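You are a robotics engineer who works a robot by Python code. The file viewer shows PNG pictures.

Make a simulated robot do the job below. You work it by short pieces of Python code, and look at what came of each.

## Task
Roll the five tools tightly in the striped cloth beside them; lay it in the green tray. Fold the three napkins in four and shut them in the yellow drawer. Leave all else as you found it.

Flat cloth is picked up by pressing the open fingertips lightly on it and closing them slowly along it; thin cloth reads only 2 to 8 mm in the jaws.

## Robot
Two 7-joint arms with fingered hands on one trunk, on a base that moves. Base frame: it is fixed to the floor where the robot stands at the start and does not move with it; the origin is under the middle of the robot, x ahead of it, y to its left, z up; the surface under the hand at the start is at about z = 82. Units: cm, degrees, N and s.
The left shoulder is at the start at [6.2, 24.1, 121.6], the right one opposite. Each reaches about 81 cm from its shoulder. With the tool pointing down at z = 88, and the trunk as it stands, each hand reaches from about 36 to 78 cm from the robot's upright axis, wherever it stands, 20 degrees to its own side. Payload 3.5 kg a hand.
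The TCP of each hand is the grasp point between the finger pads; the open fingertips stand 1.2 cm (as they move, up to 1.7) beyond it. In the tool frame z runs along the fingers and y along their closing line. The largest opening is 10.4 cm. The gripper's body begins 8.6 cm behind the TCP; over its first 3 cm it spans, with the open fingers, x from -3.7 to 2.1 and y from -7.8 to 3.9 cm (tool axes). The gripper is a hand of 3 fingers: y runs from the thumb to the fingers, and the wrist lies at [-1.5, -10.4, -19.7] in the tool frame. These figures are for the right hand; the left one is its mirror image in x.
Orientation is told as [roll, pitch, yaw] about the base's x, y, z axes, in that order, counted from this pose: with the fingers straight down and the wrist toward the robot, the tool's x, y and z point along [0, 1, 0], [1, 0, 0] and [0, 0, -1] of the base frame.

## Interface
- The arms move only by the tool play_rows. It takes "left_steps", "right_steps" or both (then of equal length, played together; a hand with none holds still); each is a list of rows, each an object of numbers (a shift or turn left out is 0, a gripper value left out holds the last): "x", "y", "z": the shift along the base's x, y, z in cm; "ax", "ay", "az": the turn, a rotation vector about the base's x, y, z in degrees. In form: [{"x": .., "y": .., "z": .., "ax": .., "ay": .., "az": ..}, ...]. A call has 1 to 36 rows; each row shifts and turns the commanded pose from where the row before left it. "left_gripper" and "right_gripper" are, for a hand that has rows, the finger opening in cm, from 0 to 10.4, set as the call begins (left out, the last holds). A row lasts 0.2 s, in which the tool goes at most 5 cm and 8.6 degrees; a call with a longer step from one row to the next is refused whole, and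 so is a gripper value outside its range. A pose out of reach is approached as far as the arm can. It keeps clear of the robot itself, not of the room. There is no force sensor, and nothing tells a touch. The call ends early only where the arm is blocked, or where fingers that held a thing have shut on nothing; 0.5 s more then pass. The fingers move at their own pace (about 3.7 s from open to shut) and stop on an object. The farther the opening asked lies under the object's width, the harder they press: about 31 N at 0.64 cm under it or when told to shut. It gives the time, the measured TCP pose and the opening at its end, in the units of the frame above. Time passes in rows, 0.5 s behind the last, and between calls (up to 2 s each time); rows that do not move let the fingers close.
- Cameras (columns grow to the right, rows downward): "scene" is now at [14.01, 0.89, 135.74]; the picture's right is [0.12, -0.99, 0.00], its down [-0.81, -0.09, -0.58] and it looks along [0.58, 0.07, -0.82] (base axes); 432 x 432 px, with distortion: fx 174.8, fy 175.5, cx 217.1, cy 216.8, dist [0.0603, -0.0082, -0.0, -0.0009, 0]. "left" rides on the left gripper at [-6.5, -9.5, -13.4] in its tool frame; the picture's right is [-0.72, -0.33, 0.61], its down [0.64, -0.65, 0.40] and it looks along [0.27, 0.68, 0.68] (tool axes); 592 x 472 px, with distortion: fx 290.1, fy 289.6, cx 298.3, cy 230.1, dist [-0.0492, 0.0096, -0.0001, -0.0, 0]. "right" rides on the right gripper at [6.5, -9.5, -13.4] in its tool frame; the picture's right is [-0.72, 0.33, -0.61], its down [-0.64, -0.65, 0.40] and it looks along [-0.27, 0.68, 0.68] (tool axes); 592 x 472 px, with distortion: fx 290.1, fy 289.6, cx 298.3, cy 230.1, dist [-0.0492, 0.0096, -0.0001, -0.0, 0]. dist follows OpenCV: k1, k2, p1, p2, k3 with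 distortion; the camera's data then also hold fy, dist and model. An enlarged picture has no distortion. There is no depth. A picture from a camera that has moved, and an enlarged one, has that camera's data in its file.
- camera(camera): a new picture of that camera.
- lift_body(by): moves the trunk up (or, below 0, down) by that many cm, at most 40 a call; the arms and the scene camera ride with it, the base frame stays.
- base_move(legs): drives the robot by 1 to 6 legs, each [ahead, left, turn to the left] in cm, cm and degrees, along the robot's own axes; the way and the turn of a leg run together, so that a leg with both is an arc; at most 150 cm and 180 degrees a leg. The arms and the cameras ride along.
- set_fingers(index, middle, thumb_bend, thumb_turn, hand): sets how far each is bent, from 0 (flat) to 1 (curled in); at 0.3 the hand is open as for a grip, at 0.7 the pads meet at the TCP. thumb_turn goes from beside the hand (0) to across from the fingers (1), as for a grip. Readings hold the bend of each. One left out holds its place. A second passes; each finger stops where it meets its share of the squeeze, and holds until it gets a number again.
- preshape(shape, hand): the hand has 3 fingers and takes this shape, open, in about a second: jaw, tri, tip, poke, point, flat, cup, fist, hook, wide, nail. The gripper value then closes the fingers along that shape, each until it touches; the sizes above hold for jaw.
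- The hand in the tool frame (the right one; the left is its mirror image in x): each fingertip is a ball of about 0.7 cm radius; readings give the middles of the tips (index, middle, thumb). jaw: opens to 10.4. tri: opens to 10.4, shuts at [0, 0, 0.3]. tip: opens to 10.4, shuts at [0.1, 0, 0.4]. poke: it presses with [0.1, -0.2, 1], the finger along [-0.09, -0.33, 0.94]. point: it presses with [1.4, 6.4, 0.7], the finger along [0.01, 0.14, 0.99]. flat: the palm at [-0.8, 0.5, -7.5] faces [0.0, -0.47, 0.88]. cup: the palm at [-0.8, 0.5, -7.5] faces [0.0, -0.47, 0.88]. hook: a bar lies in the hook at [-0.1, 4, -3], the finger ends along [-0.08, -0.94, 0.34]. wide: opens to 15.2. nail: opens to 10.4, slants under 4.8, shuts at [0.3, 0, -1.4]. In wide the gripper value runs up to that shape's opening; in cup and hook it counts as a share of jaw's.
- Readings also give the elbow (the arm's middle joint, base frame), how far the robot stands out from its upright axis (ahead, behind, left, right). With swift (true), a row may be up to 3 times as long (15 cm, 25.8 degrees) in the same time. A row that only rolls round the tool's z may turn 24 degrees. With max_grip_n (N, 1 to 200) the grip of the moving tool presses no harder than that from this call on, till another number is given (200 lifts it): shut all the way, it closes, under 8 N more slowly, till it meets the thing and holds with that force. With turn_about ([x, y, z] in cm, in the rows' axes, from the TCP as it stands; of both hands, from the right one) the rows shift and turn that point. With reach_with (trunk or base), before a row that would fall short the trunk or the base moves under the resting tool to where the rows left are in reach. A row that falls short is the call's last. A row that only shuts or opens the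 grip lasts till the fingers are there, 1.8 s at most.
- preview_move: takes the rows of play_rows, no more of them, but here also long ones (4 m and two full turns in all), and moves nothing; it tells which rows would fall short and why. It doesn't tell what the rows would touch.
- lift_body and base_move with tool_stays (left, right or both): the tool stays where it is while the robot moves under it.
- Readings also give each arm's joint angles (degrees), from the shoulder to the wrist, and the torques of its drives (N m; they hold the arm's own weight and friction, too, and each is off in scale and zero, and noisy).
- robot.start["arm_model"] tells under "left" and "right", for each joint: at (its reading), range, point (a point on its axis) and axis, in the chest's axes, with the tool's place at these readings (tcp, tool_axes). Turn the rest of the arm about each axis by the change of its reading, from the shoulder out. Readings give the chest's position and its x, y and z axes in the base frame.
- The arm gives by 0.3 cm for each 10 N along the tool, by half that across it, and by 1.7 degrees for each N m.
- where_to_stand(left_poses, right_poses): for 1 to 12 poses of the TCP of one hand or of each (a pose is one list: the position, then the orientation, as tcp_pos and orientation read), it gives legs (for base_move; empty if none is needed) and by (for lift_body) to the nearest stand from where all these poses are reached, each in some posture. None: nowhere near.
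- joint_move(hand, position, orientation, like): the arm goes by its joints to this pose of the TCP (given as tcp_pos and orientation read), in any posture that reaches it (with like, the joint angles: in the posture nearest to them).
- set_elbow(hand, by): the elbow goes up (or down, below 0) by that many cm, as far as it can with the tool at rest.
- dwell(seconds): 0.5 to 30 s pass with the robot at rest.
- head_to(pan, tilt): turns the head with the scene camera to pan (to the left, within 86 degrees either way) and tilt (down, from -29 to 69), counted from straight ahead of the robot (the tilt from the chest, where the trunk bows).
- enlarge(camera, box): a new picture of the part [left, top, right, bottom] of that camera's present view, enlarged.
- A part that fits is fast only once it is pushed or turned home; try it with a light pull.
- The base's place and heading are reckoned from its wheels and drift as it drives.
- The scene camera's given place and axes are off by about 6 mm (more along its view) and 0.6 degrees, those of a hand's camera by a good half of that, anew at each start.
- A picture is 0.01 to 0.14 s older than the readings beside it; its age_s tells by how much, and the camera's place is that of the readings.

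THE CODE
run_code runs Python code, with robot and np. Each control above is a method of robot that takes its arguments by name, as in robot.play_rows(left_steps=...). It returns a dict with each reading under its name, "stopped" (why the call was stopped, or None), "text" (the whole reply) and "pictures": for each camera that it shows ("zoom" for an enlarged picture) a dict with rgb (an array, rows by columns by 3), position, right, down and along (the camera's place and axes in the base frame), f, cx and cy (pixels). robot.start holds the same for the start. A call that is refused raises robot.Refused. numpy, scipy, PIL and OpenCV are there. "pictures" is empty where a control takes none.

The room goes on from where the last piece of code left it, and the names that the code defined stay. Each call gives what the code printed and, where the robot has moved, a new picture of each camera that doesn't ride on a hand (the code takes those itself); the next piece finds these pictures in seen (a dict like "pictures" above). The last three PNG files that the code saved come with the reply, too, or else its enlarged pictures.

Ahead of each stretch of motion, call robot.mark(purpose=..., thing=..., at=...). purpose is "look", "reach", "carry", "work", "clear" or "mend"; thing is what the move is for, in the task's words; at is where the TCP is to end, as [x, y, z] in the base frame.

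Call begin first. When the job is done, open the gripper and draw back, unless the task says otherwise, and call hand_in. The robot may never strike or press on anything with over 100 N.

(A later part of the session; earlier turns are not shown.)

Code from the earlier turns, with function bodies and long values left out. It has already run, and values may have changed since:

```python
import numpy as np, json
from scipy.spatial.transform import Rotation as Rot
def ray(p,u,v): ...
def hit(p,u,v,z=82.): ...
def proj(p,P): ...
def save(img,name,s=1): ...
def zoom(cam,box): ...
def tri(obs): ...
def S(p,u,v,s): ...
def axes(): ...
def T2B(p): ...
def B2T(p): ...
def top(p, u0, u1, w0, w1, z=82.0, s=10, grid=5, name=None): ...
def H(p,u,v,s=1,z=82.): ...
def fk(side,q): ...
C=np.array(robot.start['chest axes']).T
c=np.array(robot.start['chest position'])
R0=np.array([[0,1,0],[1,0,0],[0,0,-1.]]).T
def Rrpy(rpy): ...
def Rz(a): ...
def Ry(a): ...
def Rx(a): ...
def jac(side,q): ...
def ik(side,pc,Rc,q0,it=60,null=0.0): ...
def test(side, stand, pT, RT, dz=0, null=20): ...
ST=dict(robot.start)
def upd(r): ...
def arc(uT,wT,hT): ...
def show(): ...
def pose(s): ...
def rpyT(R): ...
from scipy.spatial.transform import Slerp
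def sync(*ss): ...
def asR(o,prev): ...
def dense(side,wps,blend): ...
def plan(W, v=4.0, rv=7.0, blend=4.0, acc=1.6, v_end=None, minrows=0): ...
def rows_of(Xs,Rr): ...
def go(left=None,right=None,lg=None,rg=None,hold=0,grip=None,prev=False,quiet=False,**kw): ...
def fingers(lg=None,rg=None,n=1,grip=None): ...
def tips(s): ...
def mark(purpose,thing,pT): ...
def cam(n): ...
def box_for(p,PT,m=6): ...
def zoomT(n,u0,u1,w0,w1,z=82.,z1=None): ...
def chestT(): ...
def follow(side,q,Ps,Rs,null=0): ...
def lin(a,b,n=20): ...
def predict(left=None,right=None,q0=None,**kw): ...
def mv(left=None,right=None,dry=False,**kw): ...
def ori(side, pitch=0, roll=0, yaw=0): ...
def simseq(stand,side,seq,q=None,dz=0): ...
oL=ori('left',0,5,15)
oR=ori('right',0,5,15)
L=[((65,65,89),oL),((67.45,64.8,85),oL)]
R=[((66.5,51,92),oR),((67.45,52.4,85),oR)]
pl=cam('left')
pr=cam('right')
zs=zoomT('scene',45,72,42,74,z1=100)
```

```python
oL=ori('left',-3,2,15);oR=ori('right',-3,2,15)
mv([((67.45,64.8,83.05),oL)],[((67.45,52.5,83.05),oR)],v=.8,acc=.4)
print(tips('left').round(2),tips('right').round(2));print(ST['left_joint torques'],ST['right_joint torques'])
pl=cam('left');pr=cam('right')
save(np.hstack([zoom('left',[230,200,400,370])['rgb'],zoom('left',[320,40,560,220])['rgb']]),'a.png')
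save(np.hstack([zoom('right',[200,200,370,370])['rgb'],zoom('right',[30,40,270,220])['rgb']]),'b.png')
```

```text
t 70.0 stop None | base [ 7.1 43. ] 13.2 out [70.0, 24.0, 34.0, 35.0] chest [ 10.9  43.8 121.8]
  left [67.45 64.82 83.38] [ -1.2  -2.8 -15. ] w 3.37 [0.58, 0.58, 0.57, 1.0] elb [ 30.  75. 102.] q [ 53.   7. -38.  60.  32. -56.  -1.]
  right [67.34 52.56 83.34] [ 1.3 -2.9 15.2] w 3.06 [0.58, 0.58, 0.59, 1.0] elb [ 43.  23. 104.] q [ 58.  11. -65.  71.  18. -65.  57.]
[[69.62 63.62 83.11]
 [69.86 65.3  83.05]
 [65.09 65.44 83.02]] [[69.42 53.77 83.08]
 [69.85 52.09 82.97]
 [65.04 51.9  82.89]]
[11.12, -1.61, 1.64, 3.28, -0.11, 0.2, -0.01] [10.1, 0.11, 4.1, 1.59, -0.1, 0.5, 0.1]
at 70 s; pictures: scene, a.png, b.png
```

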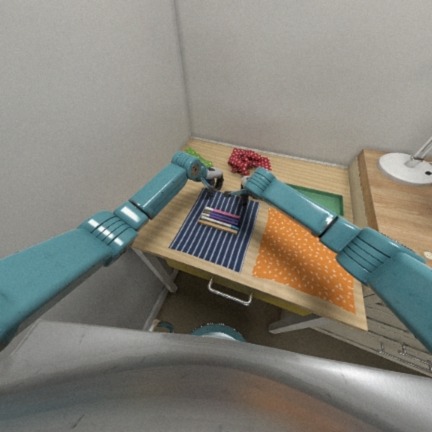

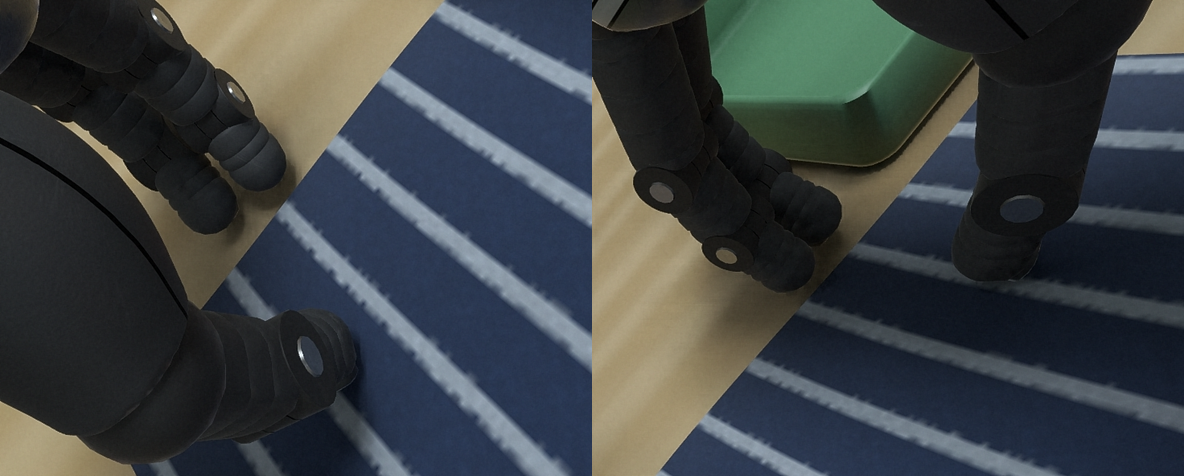

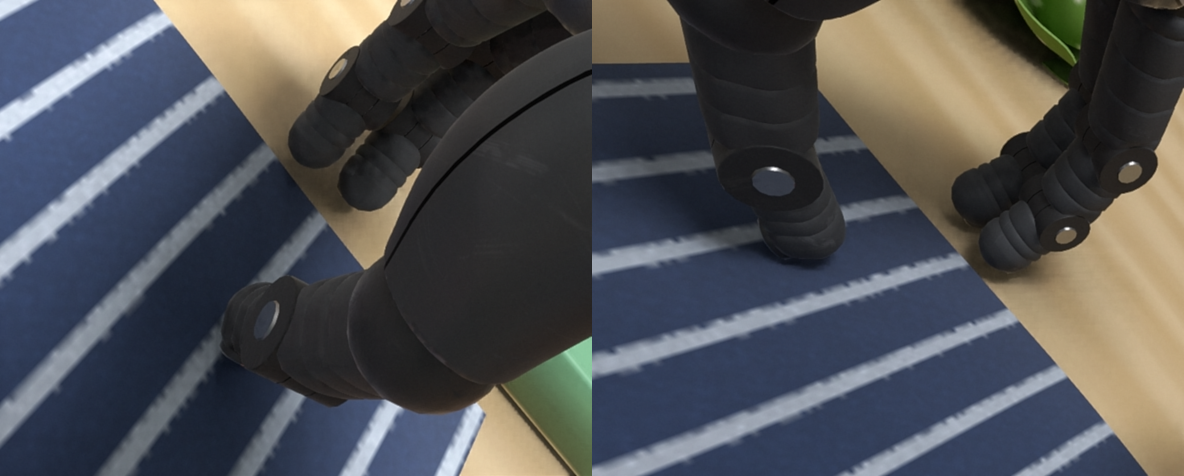

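```python
oL=ori('left',-0.5,2,15);oR=ori('right',-0.5,2,15)
mv([((67.45,64.8,83.05),oL)],[((67.45,52.5,83.05),oR)],lg=0,rg=0,grip=7,hold=9,rv=2)
print(tips('left').round(2),tips('right').round(2));print(ST['left_joint torques'],ST['right_joint torques'])
def fingerviews():
    save(np.hstack([zoom('left',[200,170,440,370])['rgb'],zoom('left',[320,20,570,220])['rgb']]),'a.png')
    save(np.hstack([zoom('right',[160,170,400,370])['rgb'],zoom('right',[20,20,270,220])['rgb']]),'b.png')
fingerviews()
```

```text
t 72.8 stop None | base [ 7.1 43. ] 13.2 out [69.0, 24.0, 33.0, 34.0] chest [ 11.   43.8 121.7]
  left [67.42 64.72 83.28] [ -2.   -0.8 -15. ] w 0.0 [0.7, 0.72, 0.7, 1.0] elb [ 30.  75. 103.] q [ 54.   6. -38.  57.  34. -57.  -2.]
  right [67.41 52.6  83.3 ] [ 1.8 -0.7 15.3] w 0.0 [0.7, 0.71, 0.7, 1.0] elb [ 43.  24. 104.] q [ 59.  10. -64.  69.  21. -66.  55.]
[[67.56 64.02 82.93]
 [67.52 65.83 82.98]
 [67.05 64.8  82.96]] [[67.44 53.4  82.95]
 [67.74 51.7  82.85]
 [66.69 52.35 82.91]]
[11.05, -1.02, 2.0, 3.98, 0.01, 0.28, 0.01] [9.41, -0.46, 3.75, 1.45, -0.12, 0.67, 0.17]
at 73 s; pictures: scene, a.png, b.png
```

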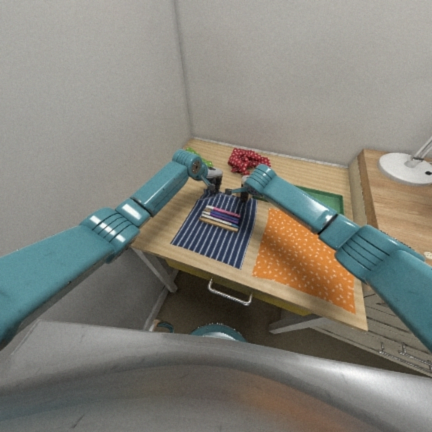

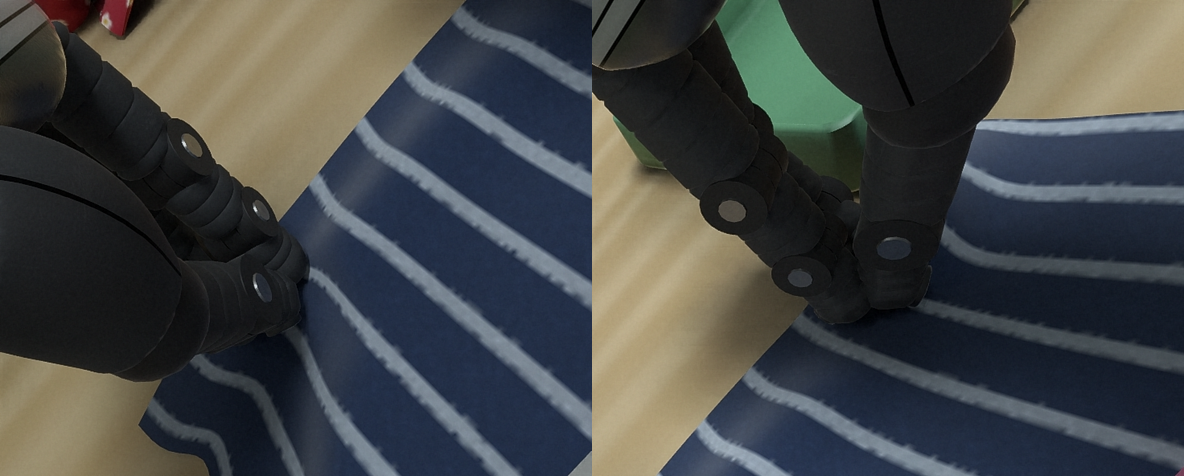

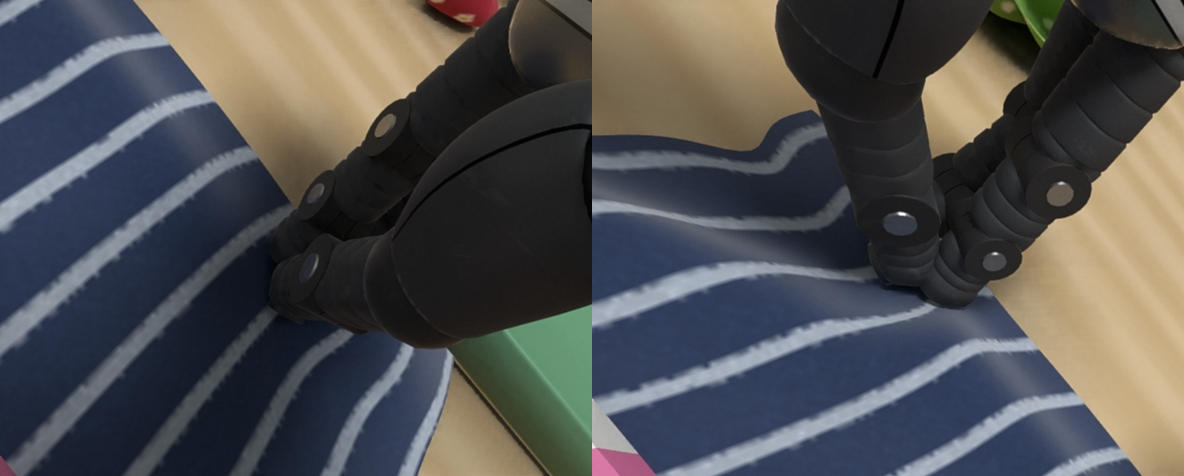

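```python
mark('work','striped cloth',(52,64.8,86))
mv([((66.6,64.8,86),oL)],[((66.6,52.5,86),oR)],lg=0,rg=0,grip=12,v=1.2,acc=.5)
print(tips('left').round(2),tips('right').round(2))
fingerviews();zs=zoomT('scene',45,72,42,74,z1=90);save(zs['rgb'],'c.png',2)
```

```text
t 74.3 stop None | base [ 7.1 43. ] 13.2 out [68.0, 24.0, 34.0, 35.0] chest [ 11.   43.8 121.8]
  left [66.57 64.88 85.96] [ -2.   -0.6 -15. ] w 0.0 [0.68, 0.71, 0.7, 1.0] elb [ 30.  76. 103.] q [ 54.   8. -37.  65.  33. -63.   1.]
  right [66.57 52.51 85.98] [ 1.9 -0.6 15.2] w 0.0 [0.7, 0.71, 0.7, 1.0] elb [ 44.  23. 105.] q [ 61.  12. -64.  75.  23. -71.  56.]
[[66.92 64.12 85.48]
 [67.01 65.93 85.52]
 [66.2  64.95 85.64]] [[66.52 53.09 85.64]
 [67.21 51.55 85.51]
 [65.97 52.27 85.6 ]]
at 75 s; pictures: scene, a.png, b.png, c.png
```

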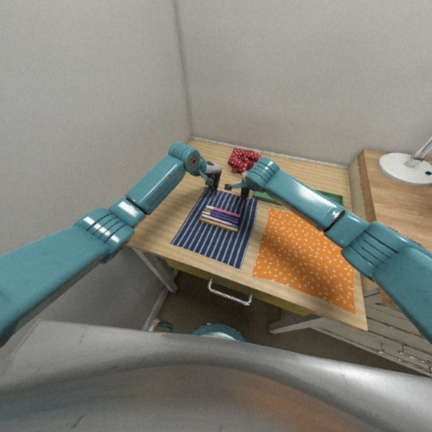

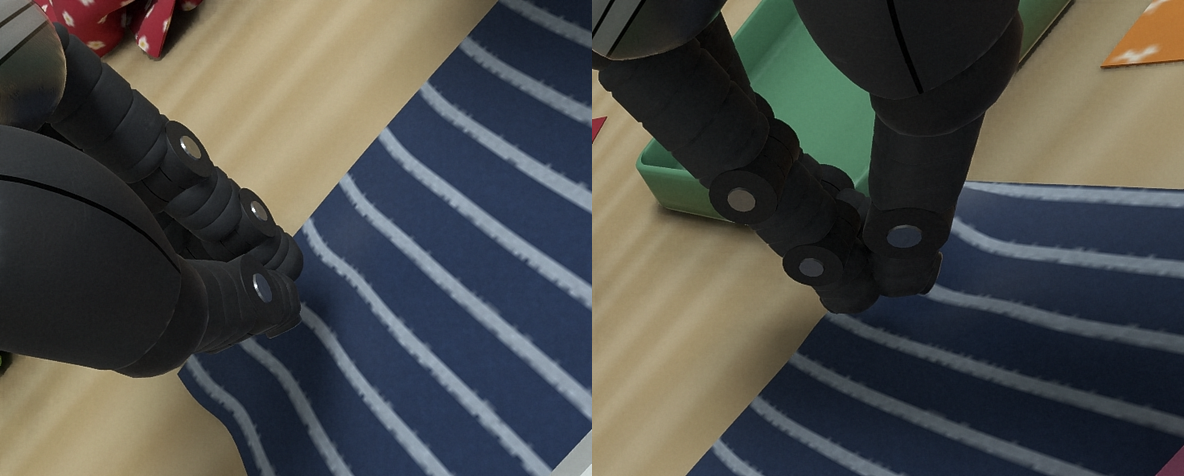

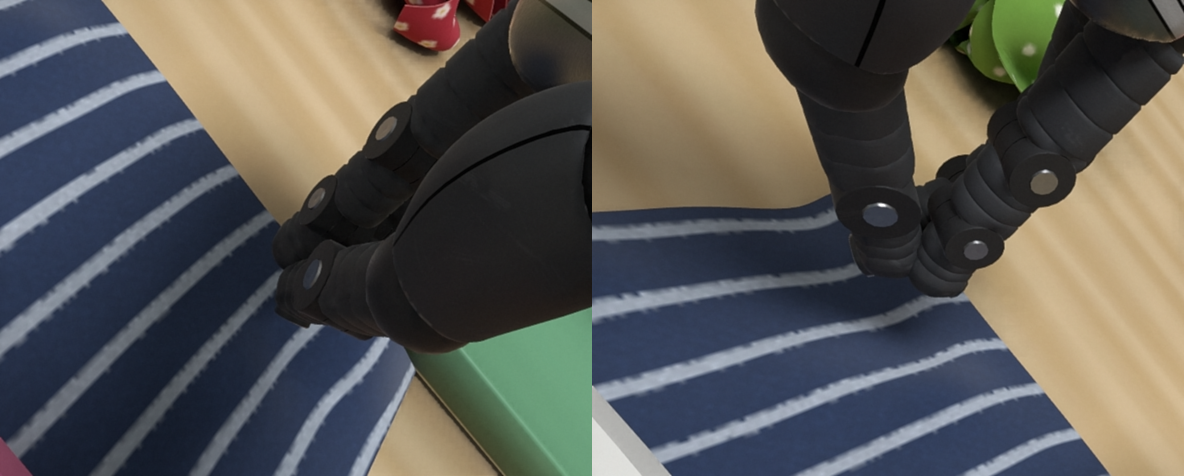

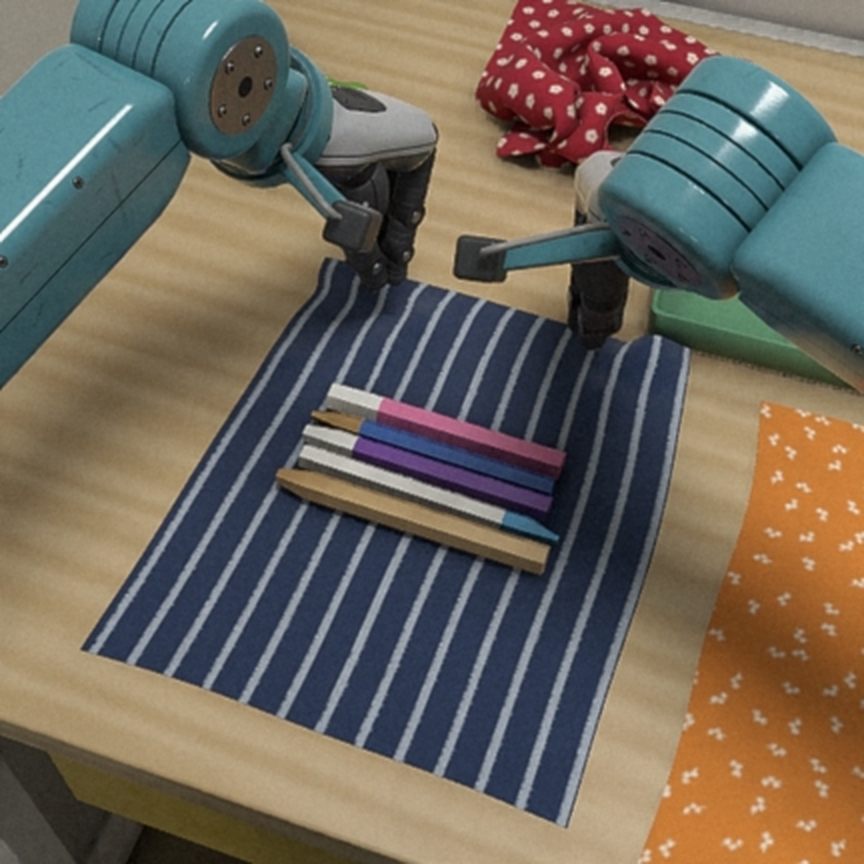

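```python
pl=cam('left');pr=cam('right')
a=top(pl,48,76,42,74,z=82.25,s=26,grid=2,name='a.png');b=top(pr,48,76,42,74,z=82.25,s=26,grid=2,name='b.png')
top(zs,36,76,42,74,z=82.25,s=22,grid=2,name='c.png')
```

```text
at 78 s; pictures: a.png, b.png, c.png
```

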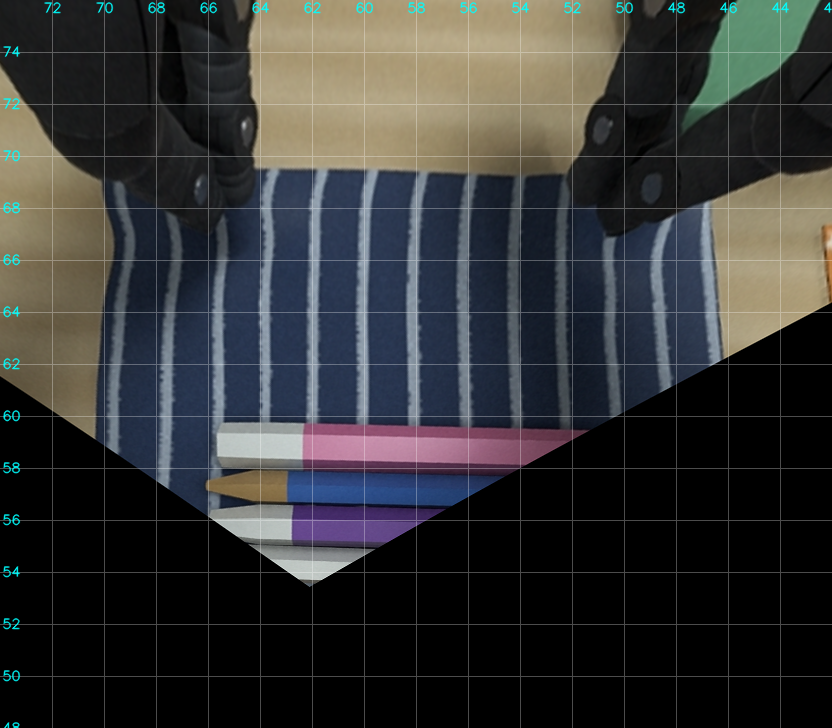

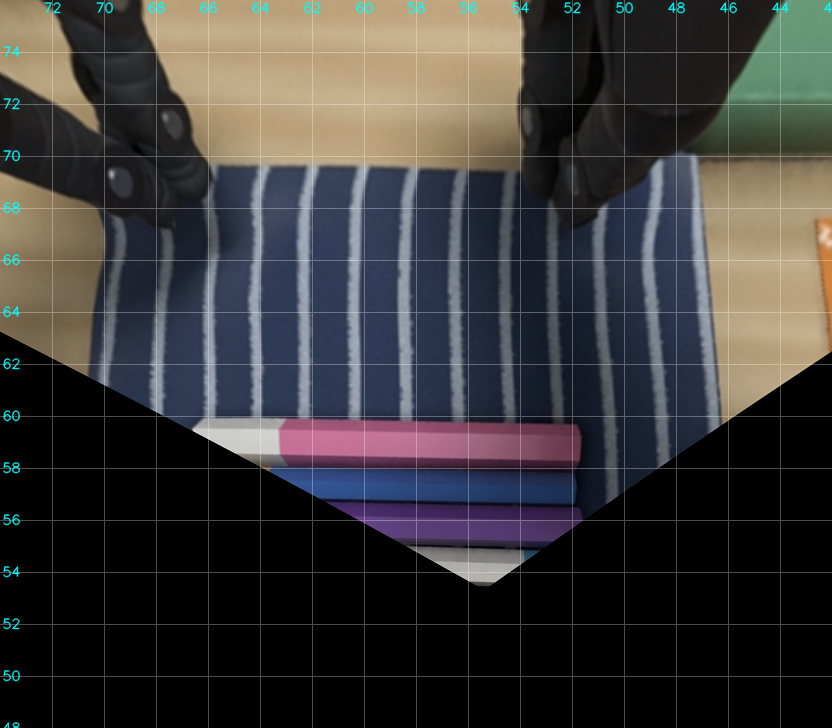

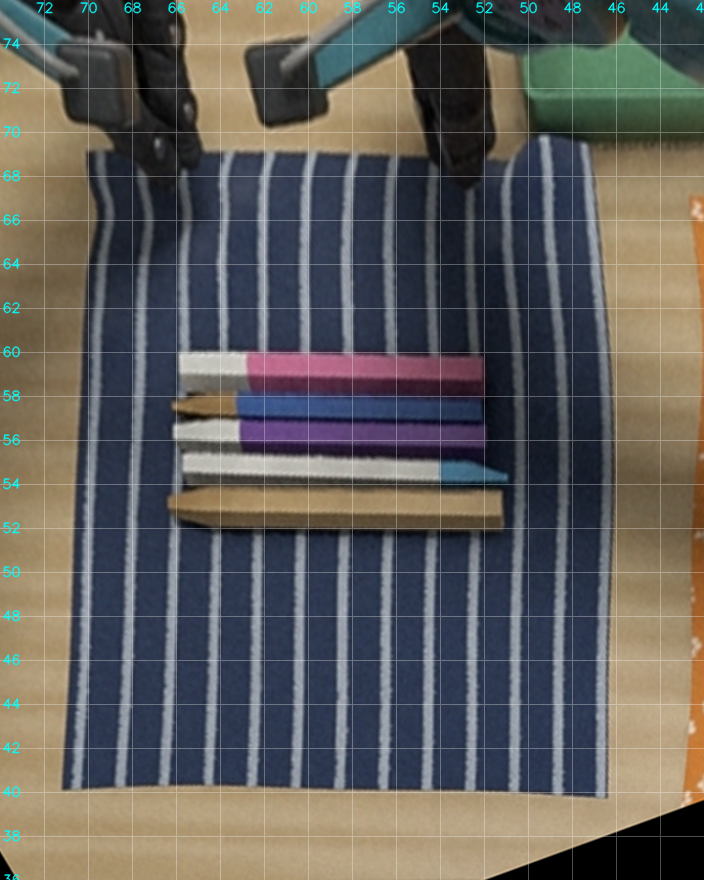

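```python
oL=ori('left',-1,1,10);oR=ori('right',-1,1,10)
mark('mend','far edge of the striped cloth',(65.9,66.2,83))
mv([((66,66.2,85.2),oL)],[((65.9,52.6,85.2),oR)],lg=4.1,rg=4.1,v=1.2,acc=.5,hold=3,quiet=True)
mv([((66,66.2,83.0),oL)],[((65.9,52.6,83.0),oR)],v=.8,acc=.4)
print(tips('left').round(2),tips('right').round(2));print(ST['left_joint torques'],ST['right_joint torques'])
fingers(lg=1.6,rg=1.6,grip=7,n=3);show()
fingerviews()
```

```text
t 80.7 stop None | base [ 7.1 43. ] 13.2 out [69.0, 24.0, 34.0, 34.0] chest [ 10.9  43.8 121.8]
  left [65.98 66.21 83.32] [ -1.   -1.2 -10. ] w 4.12 [0.54, 0.54, 0.53, 1.0] elb [ 28.  76. 101.] q [ 50.   9. -37.  66.  28. -60.   6.]
  right [65.85 52.71 83.26] [ 1.1 -1.2 10.2] w 4.1 [0.54, 0.54, 0.54, 1.0] elb [ 43.  24. 104.] q [ 58.  10. -65.  72.  16. -71.  62.]
[[68.58 65.17 83.11]
 [68.77 66.8  82.99]
 [63.2  66.73 82.95]] [[68.52 53.82 82.98]
 [68.81 52.09 82.83]
 [63.05 52.09 82.93]]
[10.12, -1.49, 1.48, 3.49, -0.02, 0.11, 0.04] [9.51, -0.3, 3.9, 0.97, -0.31, 0.87, 0.23]
t 82.6 stop None | base [ 7.1 43. ] 13.2 out [68.0, 24.0, 34.0, 34.0] chest [ 11.   43.8 121.8]
  left [65.94 66.17 83.15] [ -1.   -1.2 -10. ] w 1.54 [0.71, 0.67, 0.64, 1.0] elb [ 28.  76. 101.] q [ 50.   9. -37.  66.  28. -60.   6.]
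  right [65.83 52.66 83.13] [ 1.1 -1.3 10.2] w 1.24 [0.69, 0.67, 0.65, 1.0] elb [ 43.  24. 104.] q [ 58.  10. -66.  73.  16. -71.  62.]
at 83 s; pictures: scene, a.png, b.png
```

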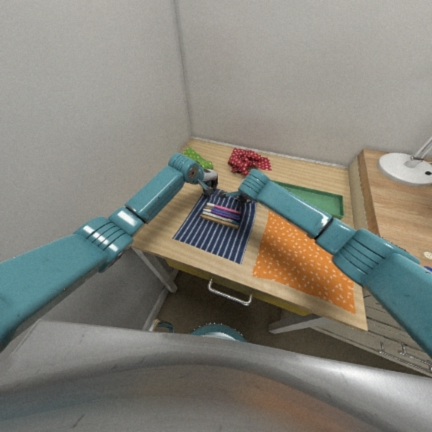

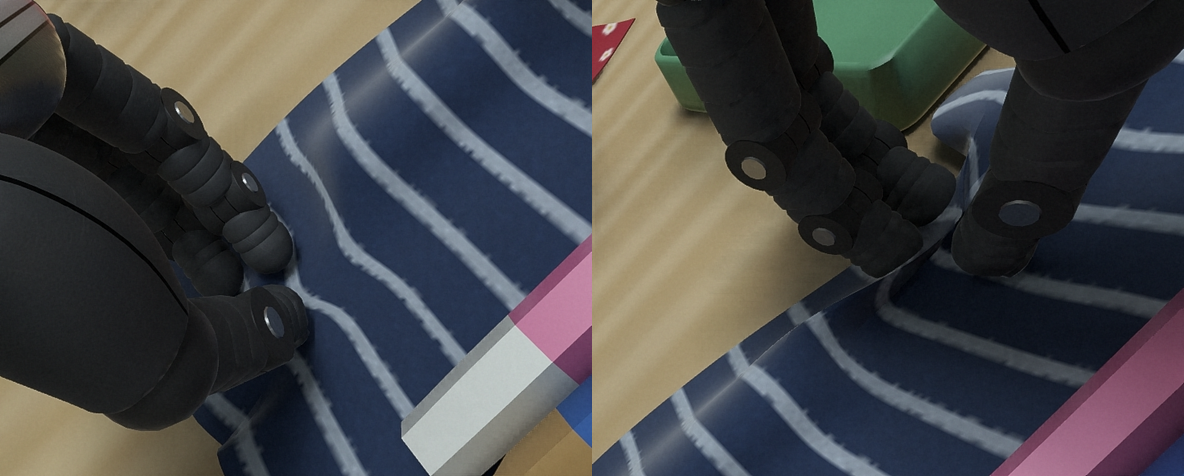

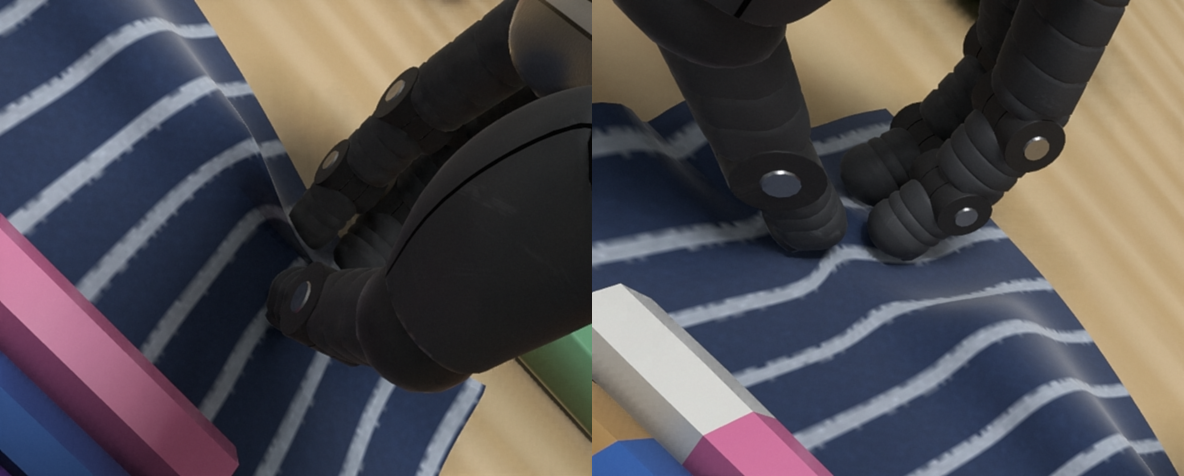

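```python
print(ST['left_fingertips'],ST['right_fingertips']);print(tips('left').round(2),tips('right').round(2));print(ST['left_joint torques'],ST['right_joint torques'])
oR=ori('right',2,1,10)
mv(None,[((65.9,52.6,82.85),oR)],rg=0,grip=7,v=.5,hold=4)
print(ST['right_fingertips'],tips('right').round(2),ST['right_joint torques'])
fingerviews()
```

```text
[[-0.61, 0.81, 0.19], [1.16, 1.21, 0.27], [0.07, -1.03, 0.06]] [[0.65, 1.0, 0.32], [-1.14, 1.06, 0.32], [0.09, -1.06, 0.27]]
[[66.64 65.42 82.99]
 [67.34 67.09 82.89]
 [64.94 66.41 83.07]] [[66.71 53.48 82.85]
 [67.08 51.73 82.81]
 [64.78 52.57 82.84]]
[11.14, -0.76, 1.86, 4.08, -0.08, 0.22, 0.07] [11.27, -0.05, 3.79, 2.09, -0.17, 0.51, 0.18]
t 84.0 stop None | base [ 7.1 43. ] 13.2 out [68.0, 24.0, 34.0, 34.0] chest [ 11.   43.8 121.8]
  left [66.01 66.15 83.26] [ -0.9  -1.3 -10. ] w 1.08 [0.68, 0.67, 0.65, 1.0] elb [ 28.  76. 101.] q [ 50.   9. -37.  66.  28. -60.   6.]
  right [65.89 52.68 83.1 ] [ 1.2  1.6 10.1] w 0.92 [0.71, 0.7, 0.66, 1.0] elb [ 43.  25. 104.] q [ 59.   9. -64.  70.  20. -72.  60.]
[[0.62, 0.73, 0.2], [-1.14, 0.84, 0.28], [0.01, -0.75, 0.05]] [[66.5  53.42 82.89]
 [66.91 51.71 82.77]
 [65.15 52.56 83.07]] [9.66, -0.49, 3.65, 0.97, -0.04, 0.27, 0.21]
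at 84 s; pictures: scene, a.png, b.png
```

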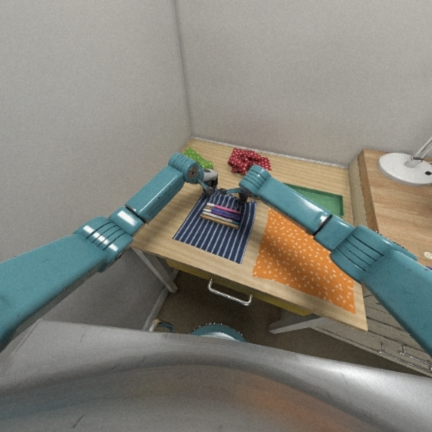

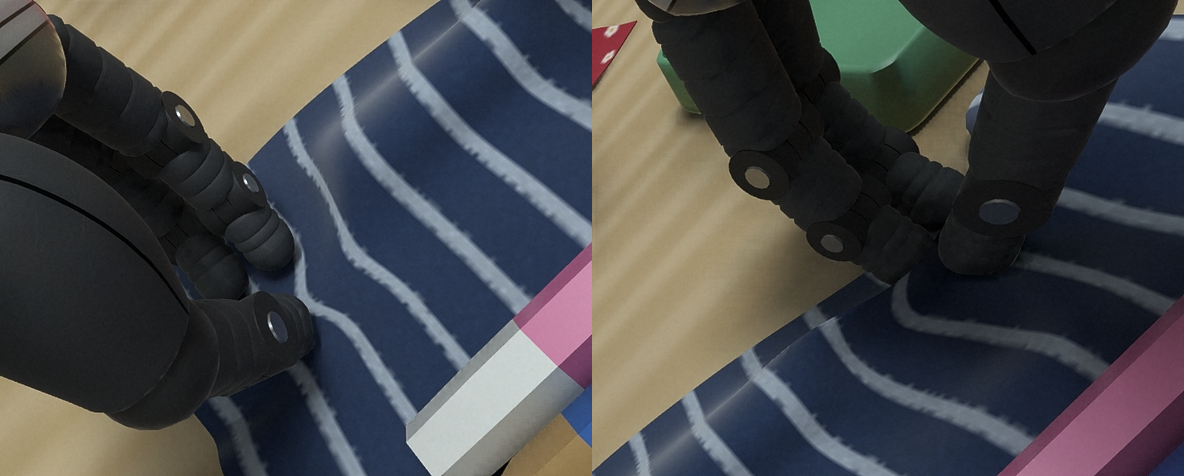

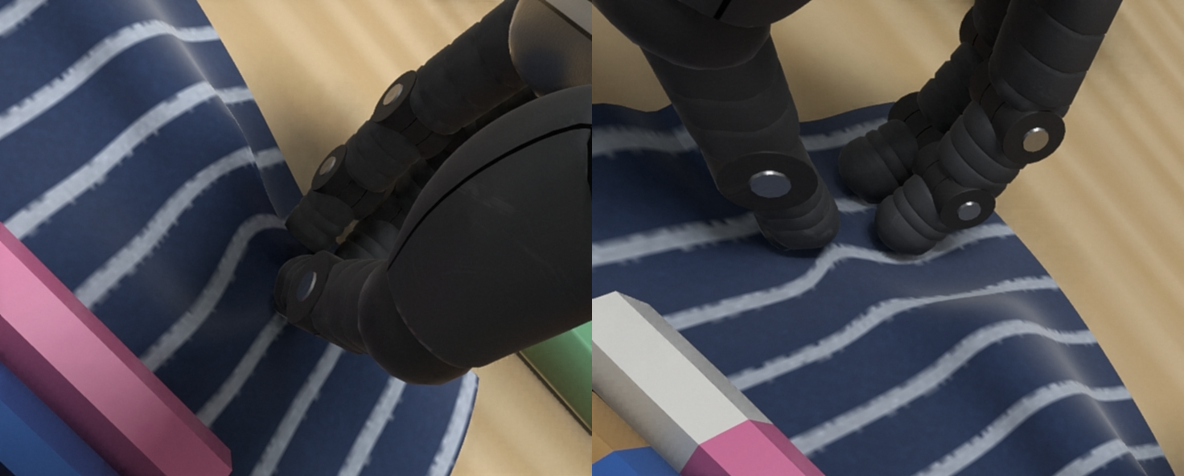

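```python
def close(camn,side,r=4.5):
    p=pose(side)[0]; return zoomT(camn,p[0]-r,p[0]+r,p[1]-r,p[1]+r,z=p[2]-1,z1=p[2]+1)
def bright(img,g=.65): return (255*(np.asarray(img)/255.)**g).astype(np.uint8)
save(bright(close('left','right',3)['rgb']),'a.png',1.6);save(bright(close('right','left',3)['rgb']),'b.png',1.6)
pr=cam('right');top(pr,56,74,42,74,z=82.25,s=28,grid=2,name='c.png')
```

```text
at 84 s; pictures: a.png, b.png, c.png
```

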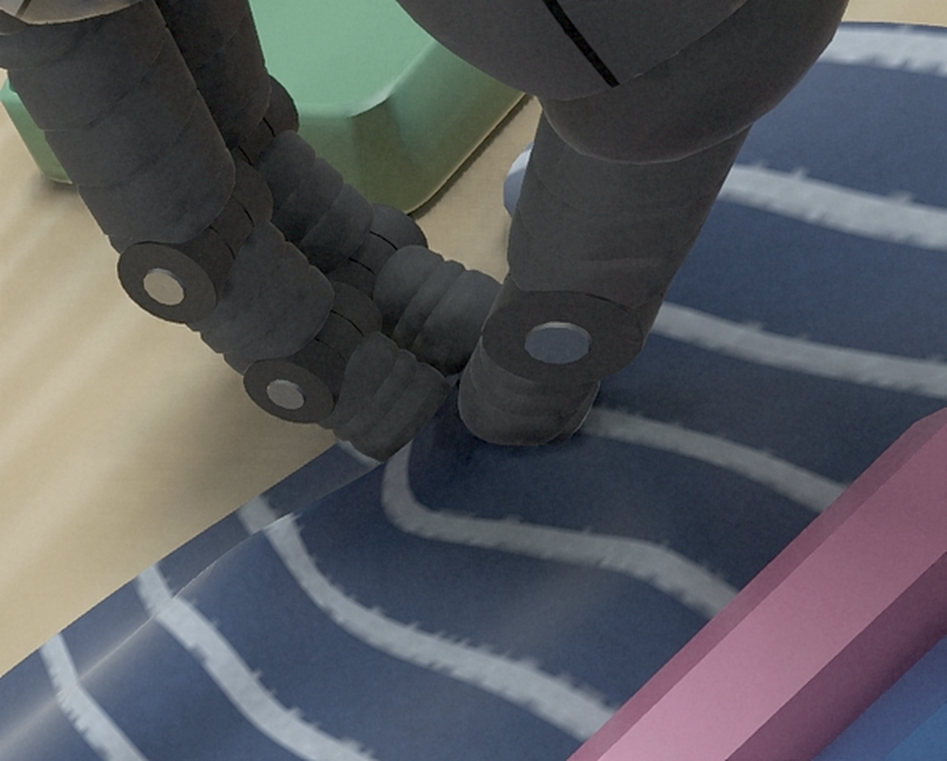

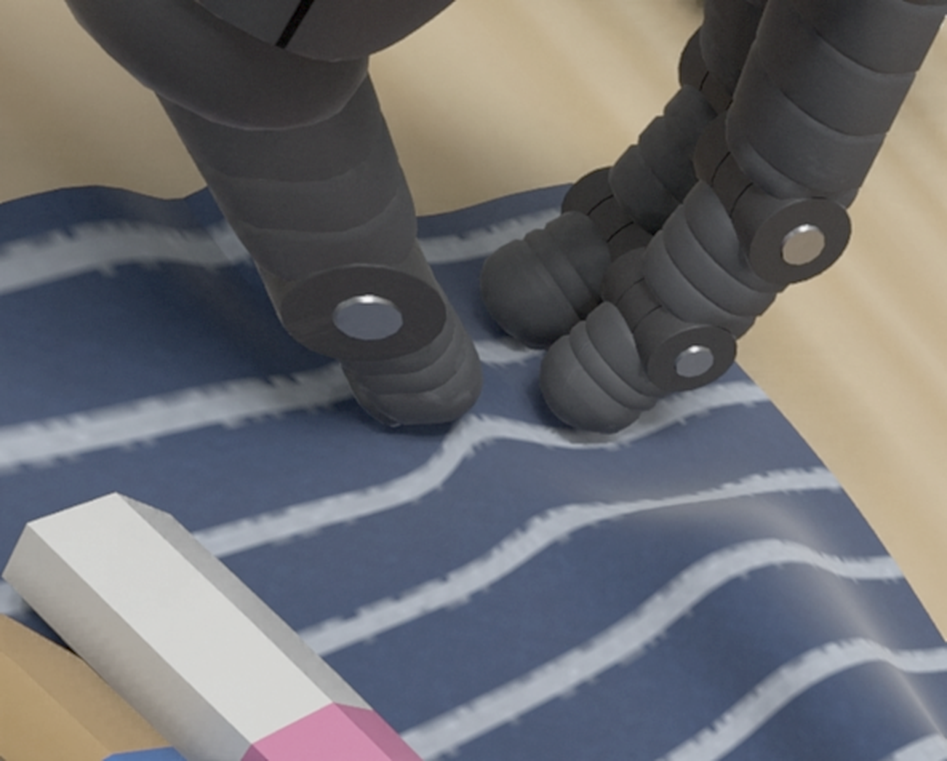

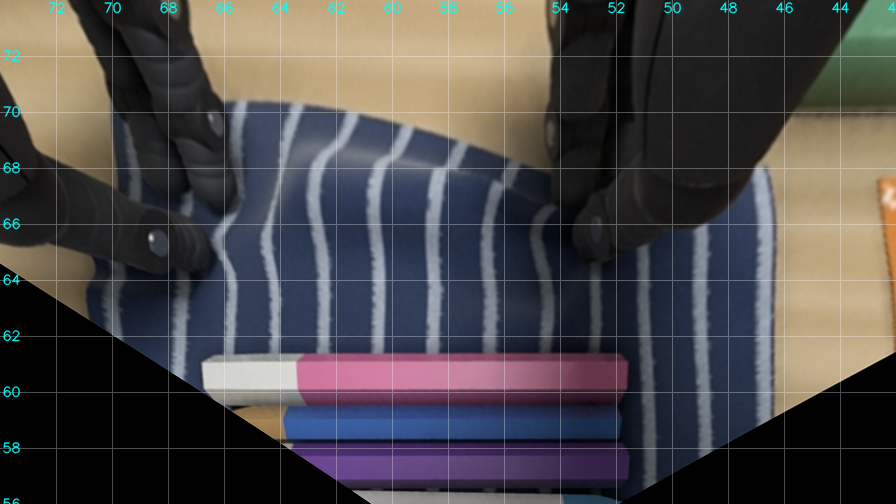

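```python
oL=ori('left',2,1,10)
mv([((66.3,66.2,84.6),oL)],v=1.2,acc=.6,quiet=True)
mv([((67,66.2,84.6),oL)],lg=4.1,v=1,hold=2,quiet=True)
pr=cam('right');top(pr,56,74,42,74,z=82.25,s=28,grid=2,name='c.png');show();print(tips('left').round(2))
```

```text
t 86.2 stop None | base [ 7.1 43. ] 13.2 out [70.0, 24.0, 33.0, 34.0] chest [ 11.   43.9 121.8]
  left [66.91 66.19 84.69] [ -1.4   1.9 -10. ] w 4.07 [0.55, 0.54, 0.53, 1.0] elb [ 30.  75. 103.] q [ 55.   7. -37.  60.  30. -63.   5.]
  right [65.91 52.69 83.15] [ 1.2  1.6 10.1] w 0.52 [0.71, 0.7, 0.68, 1.0] elb [ 43.  25. 104.] q [ 59.   9. -64.  70.  20. -72.  60.]
[[69.45 65.13 84.22]
 [69.75 66.78 84.16]
 [64.1  66.66 84.49]]
at 86 s; pictures: scene, c.png
```

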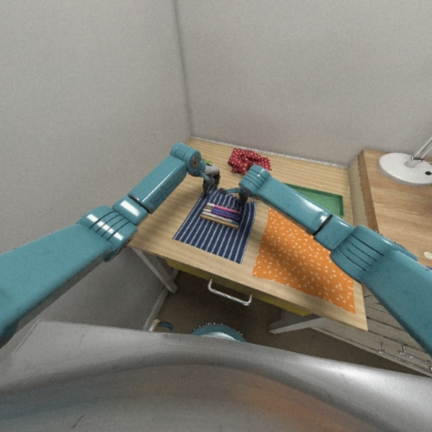

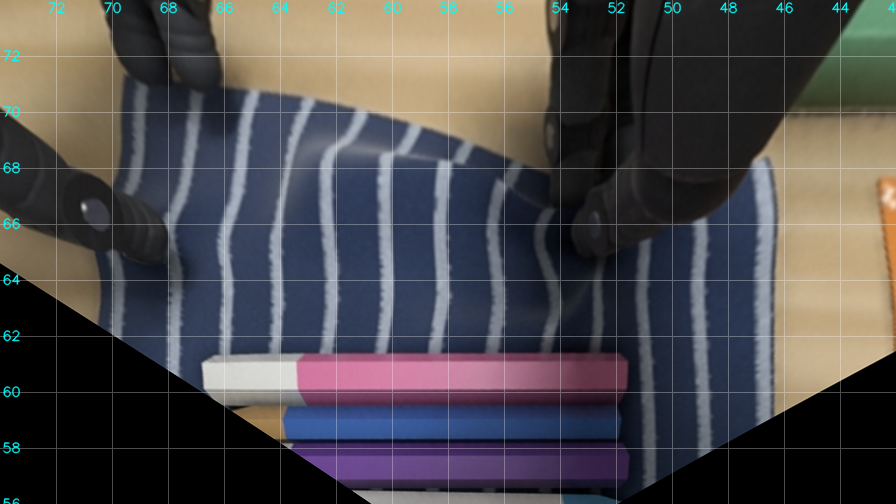

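```python
oL=ori('left',1,1,10)
mv([((67.3,66.1,82.92),oL)],v=.8,acc=.4,quiet=True);print(pose('left')[0].round(2),tips('left').round(2),ST['left_joint torques'])
mv([((66.1,66.3,82.85),oL)],lg=0,grip=7,v=.2,hold=6)
print(ST['left_fingertips'],tips('left').round(2),ST['left_joint torques'])
save(bright(close('left','right',3)['rgb']),'a.png',1.3);save(bright(close('right','left',3)['rgb']),'b.png',1.3)
pr=cam('right');top(pr,56,74,42,74,z=82.25,s=28,grid=2,name='c.png')
```

```text
[67.34 66.14 83.28] [[69.89 65.07 82.87]
 [70.18 66.68 82.9 ]
 [64.53 66.61 83.02]] [9.41, -1.96, 1.29, 3.83, 0.03, 0.12, 0.06]
t 90.2 stop None | base [ 7.1 43. ] 13.2 out [68.0, 24.0, 34.0, 34.0] chest [ 10.9  43.8 121.8]
  left [66.16 66.24 83.33] [ -1.5   0.6 -10.1] w 0.0 [0.69, 0.71, 0.7, 1.0] elb [ 29.  76. 102.] q [ 52.   8. -37.  63.  29. -61.   5.]
  right [65.88 52.67 83.17] [ 1.2  1.6 10.1] w 0.46 [0.7, 0.7, 0.68, 1.0] elb [ 43.  25. 104.] q [ 59.   9. -64.  70.  20. -72.  60.]
[[-0.59, 0.52, 0.44], [0.99, 0.37, 0.24], [-0.04, -0.9, 0.44]] [[66.56 65.56 82.9 ]
 [66.69 67.15 83.06]
 [65.26 66.35 82.9 ]] [8.84, -1.05, 1.52, 2.37, -0.24, 0.0, -0.05]
at 90 s; pictures: scene, a.png, b.png, c.png
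```

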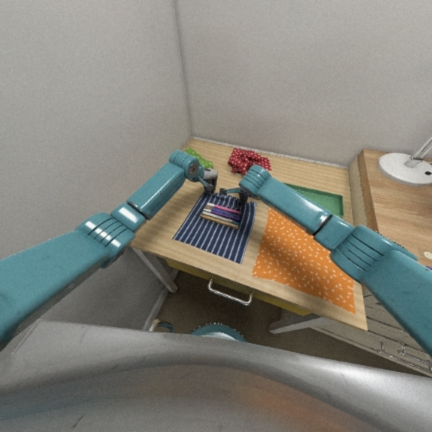

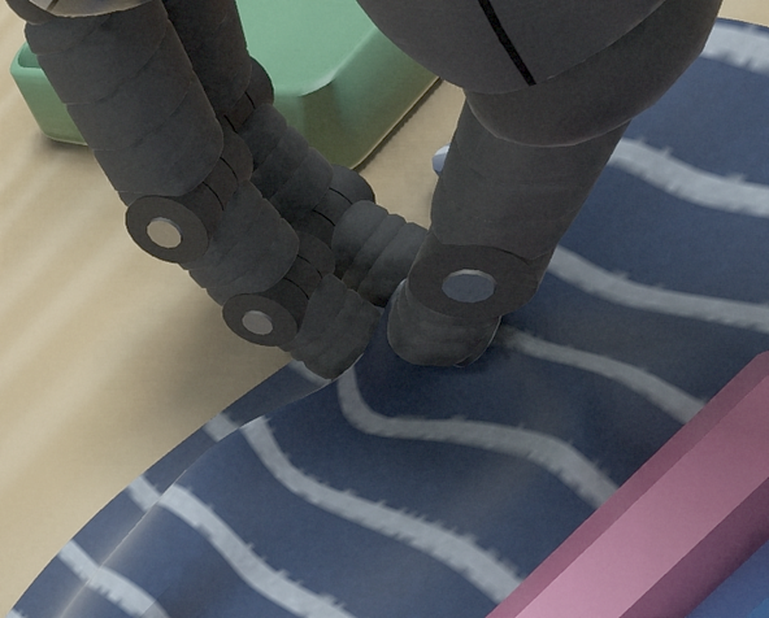

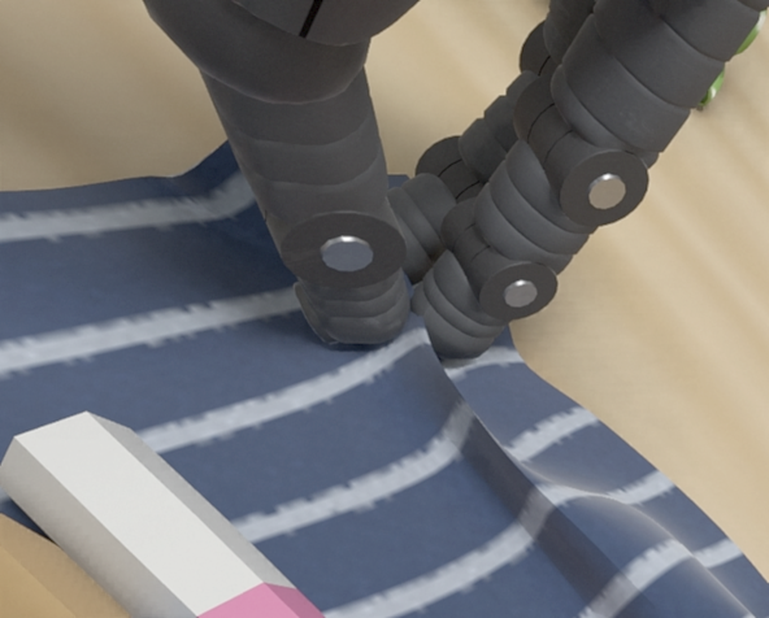

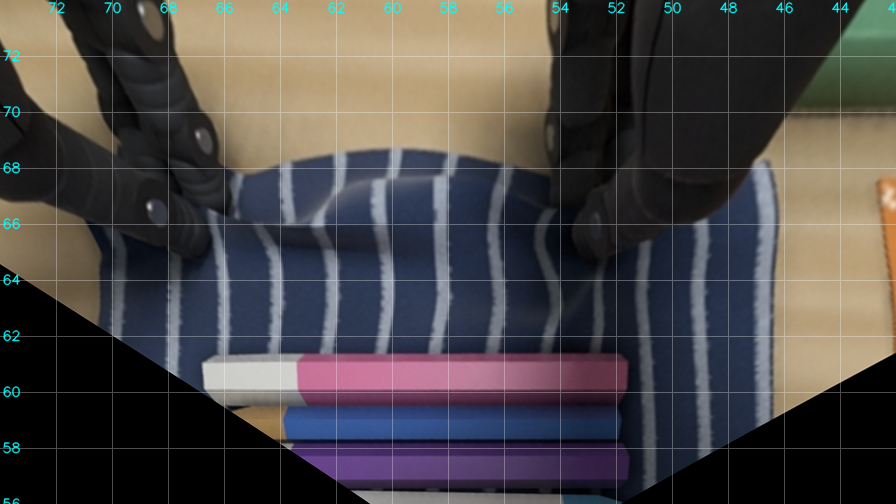

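```python
mark('work','striped cloth',(52,66.2,86))
mv([((65.6,66.3,84.5),oL),((64.3,66.3,86.3),oL)],[((65.4,52.6,84.5),oR),((64.3,52.5,86.3),oR)],lg=0,rg=0,grip=12,v=1.2,acc=.4)
print(ST['left_fingertips'],ST['right_fingertips'])
save(bright(close('left','right',5)['rgb']),'a.png',1.3);save(bright(close('right','left',5)['rgb']),'b.png',1.3)
zs=zoomT('scene',45,72,42,74,z1=90);save(zs['rgb'],'c.png',2)
```

```text
t 92.1 stop None | base [ 7.1 43. ] 13.2 out [66.0, 24.0, 36.0, 35.0] chest [ 11.   43.9 121.8]
  left [64.28 66.34 86.31] [ -1.4   1.  -10. ] w 0.0 [0.69, 0.71, 0.7, 1.0] elb [ 28.  77. 101.] q [ 50.  11. -36.  74.  29. -69.   8.]
  right [64.22 52.51 86.32] [ 1.2  1.8 10.2] w 0.34 [0.71, 0.71, 0.68, 1.0] elb [ 43.  23. 105.] q [ 60.  11. -65.  79.  21. -79.  62.]
[[-1.01, 0.24, 0.4], [1.06, 0.29, 0.38], [-0.08, -0.72, 0.31]] [[0.68, 0.59, 0.32], [-1.06, 0.5, 0.22], [0.04, -0.74, 0.17]]
at 92 s; pictures: scene, a.png, b.png, c.png
```

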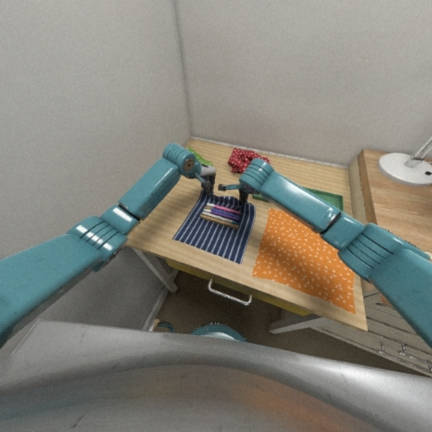

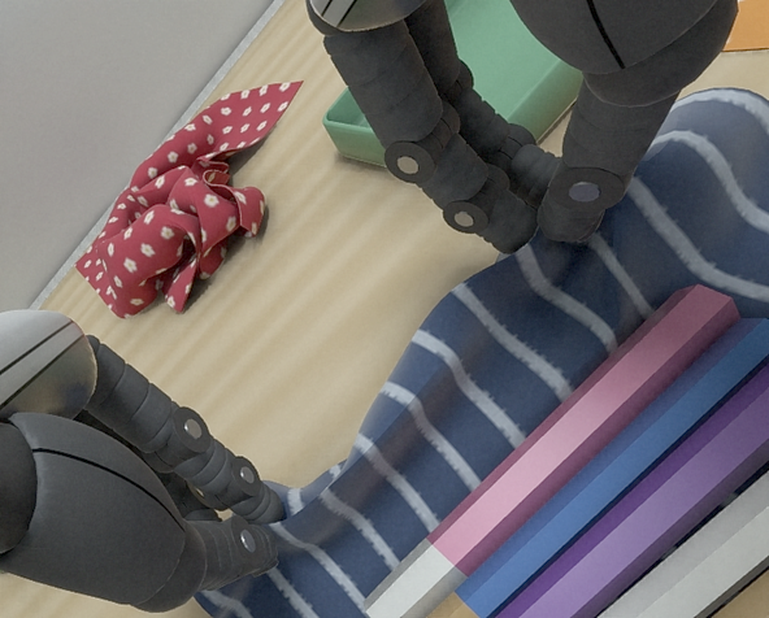

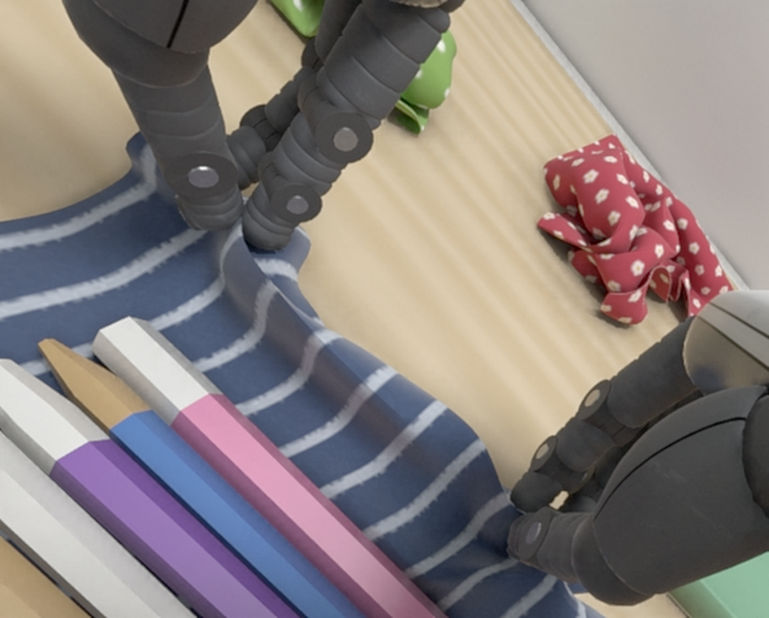

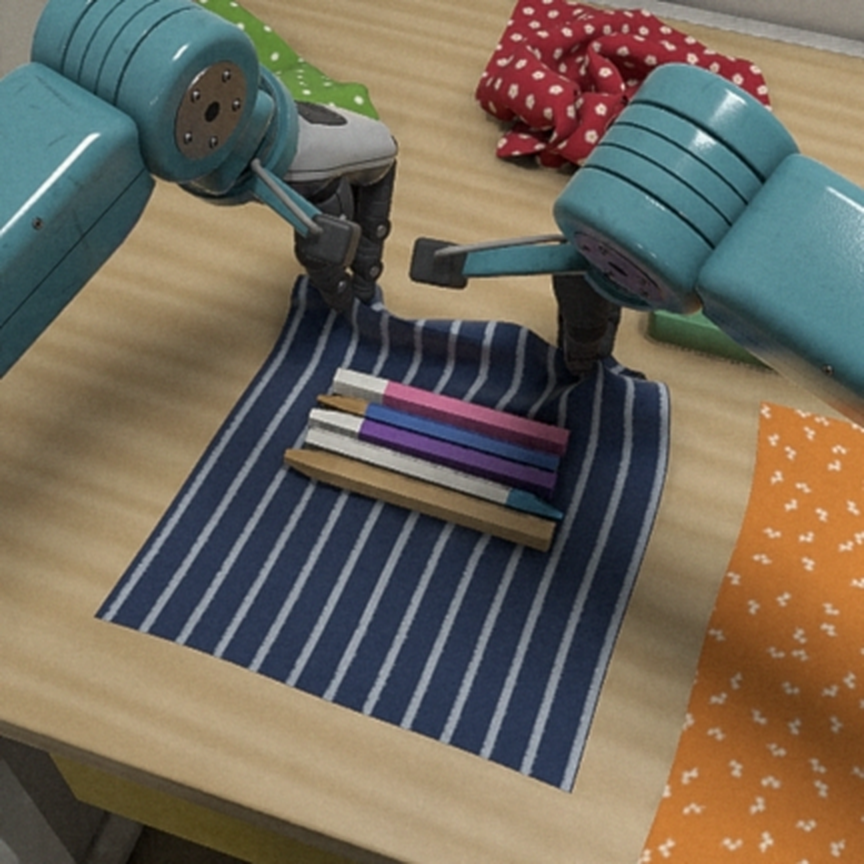

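```python
pth=[(61.5,88.2),(57.5,87.3),(55,85.6)]
oL=ori('left',-10,1,10);oR=ori('right',-10,1,10)
mv([((u,66.5,z),oL if i==2 else None) for i,(u,z) in enumerate(pth)],[((u,52.3,z),oR if i==2 else None) for i,(u,z) in enumerate(pth)],v=1.3,acc=.4,blend=2)
def views():
    pl=cam('left');pr=cam('right');save(bright(pl['rgb'],.8),'a.png',1.5);save(bright(pr['rgb'],.8),'b.png',1.5)
    zs=zoomT('scene',42,66,44,73,z1=88);save(bright(zs['rgb'],.8),'c.png',2); return pl,pr,zs
pl,pr,zs=views()
```

```text
t 94.8 stop None | base [ 7.1 43. ] 13.2 out [57.0, 24.0, 42.0, 35.0] chest [ 11.   43.8 121.8]
  left [54.99 66.51 85.61] [  0.4  -9.7 -10. ] w 0.0 [0.69, 0.71, 0.7, 1.0] elb [17. 81. 96.] q [ 29.  25. -35. 107.  20. -65.  19.]
  right [54.95 52.33 85.63] [ -0.8 -10.1  10.3] w 0.34 [0.71, 0.71, 0.68, 1.0] elb [ 41.  21. 101.] q [ 51.  15. -75. 103.   1. -91.  77.]
at 95 s; pictures: scene, a.png, b.png, c.png
```

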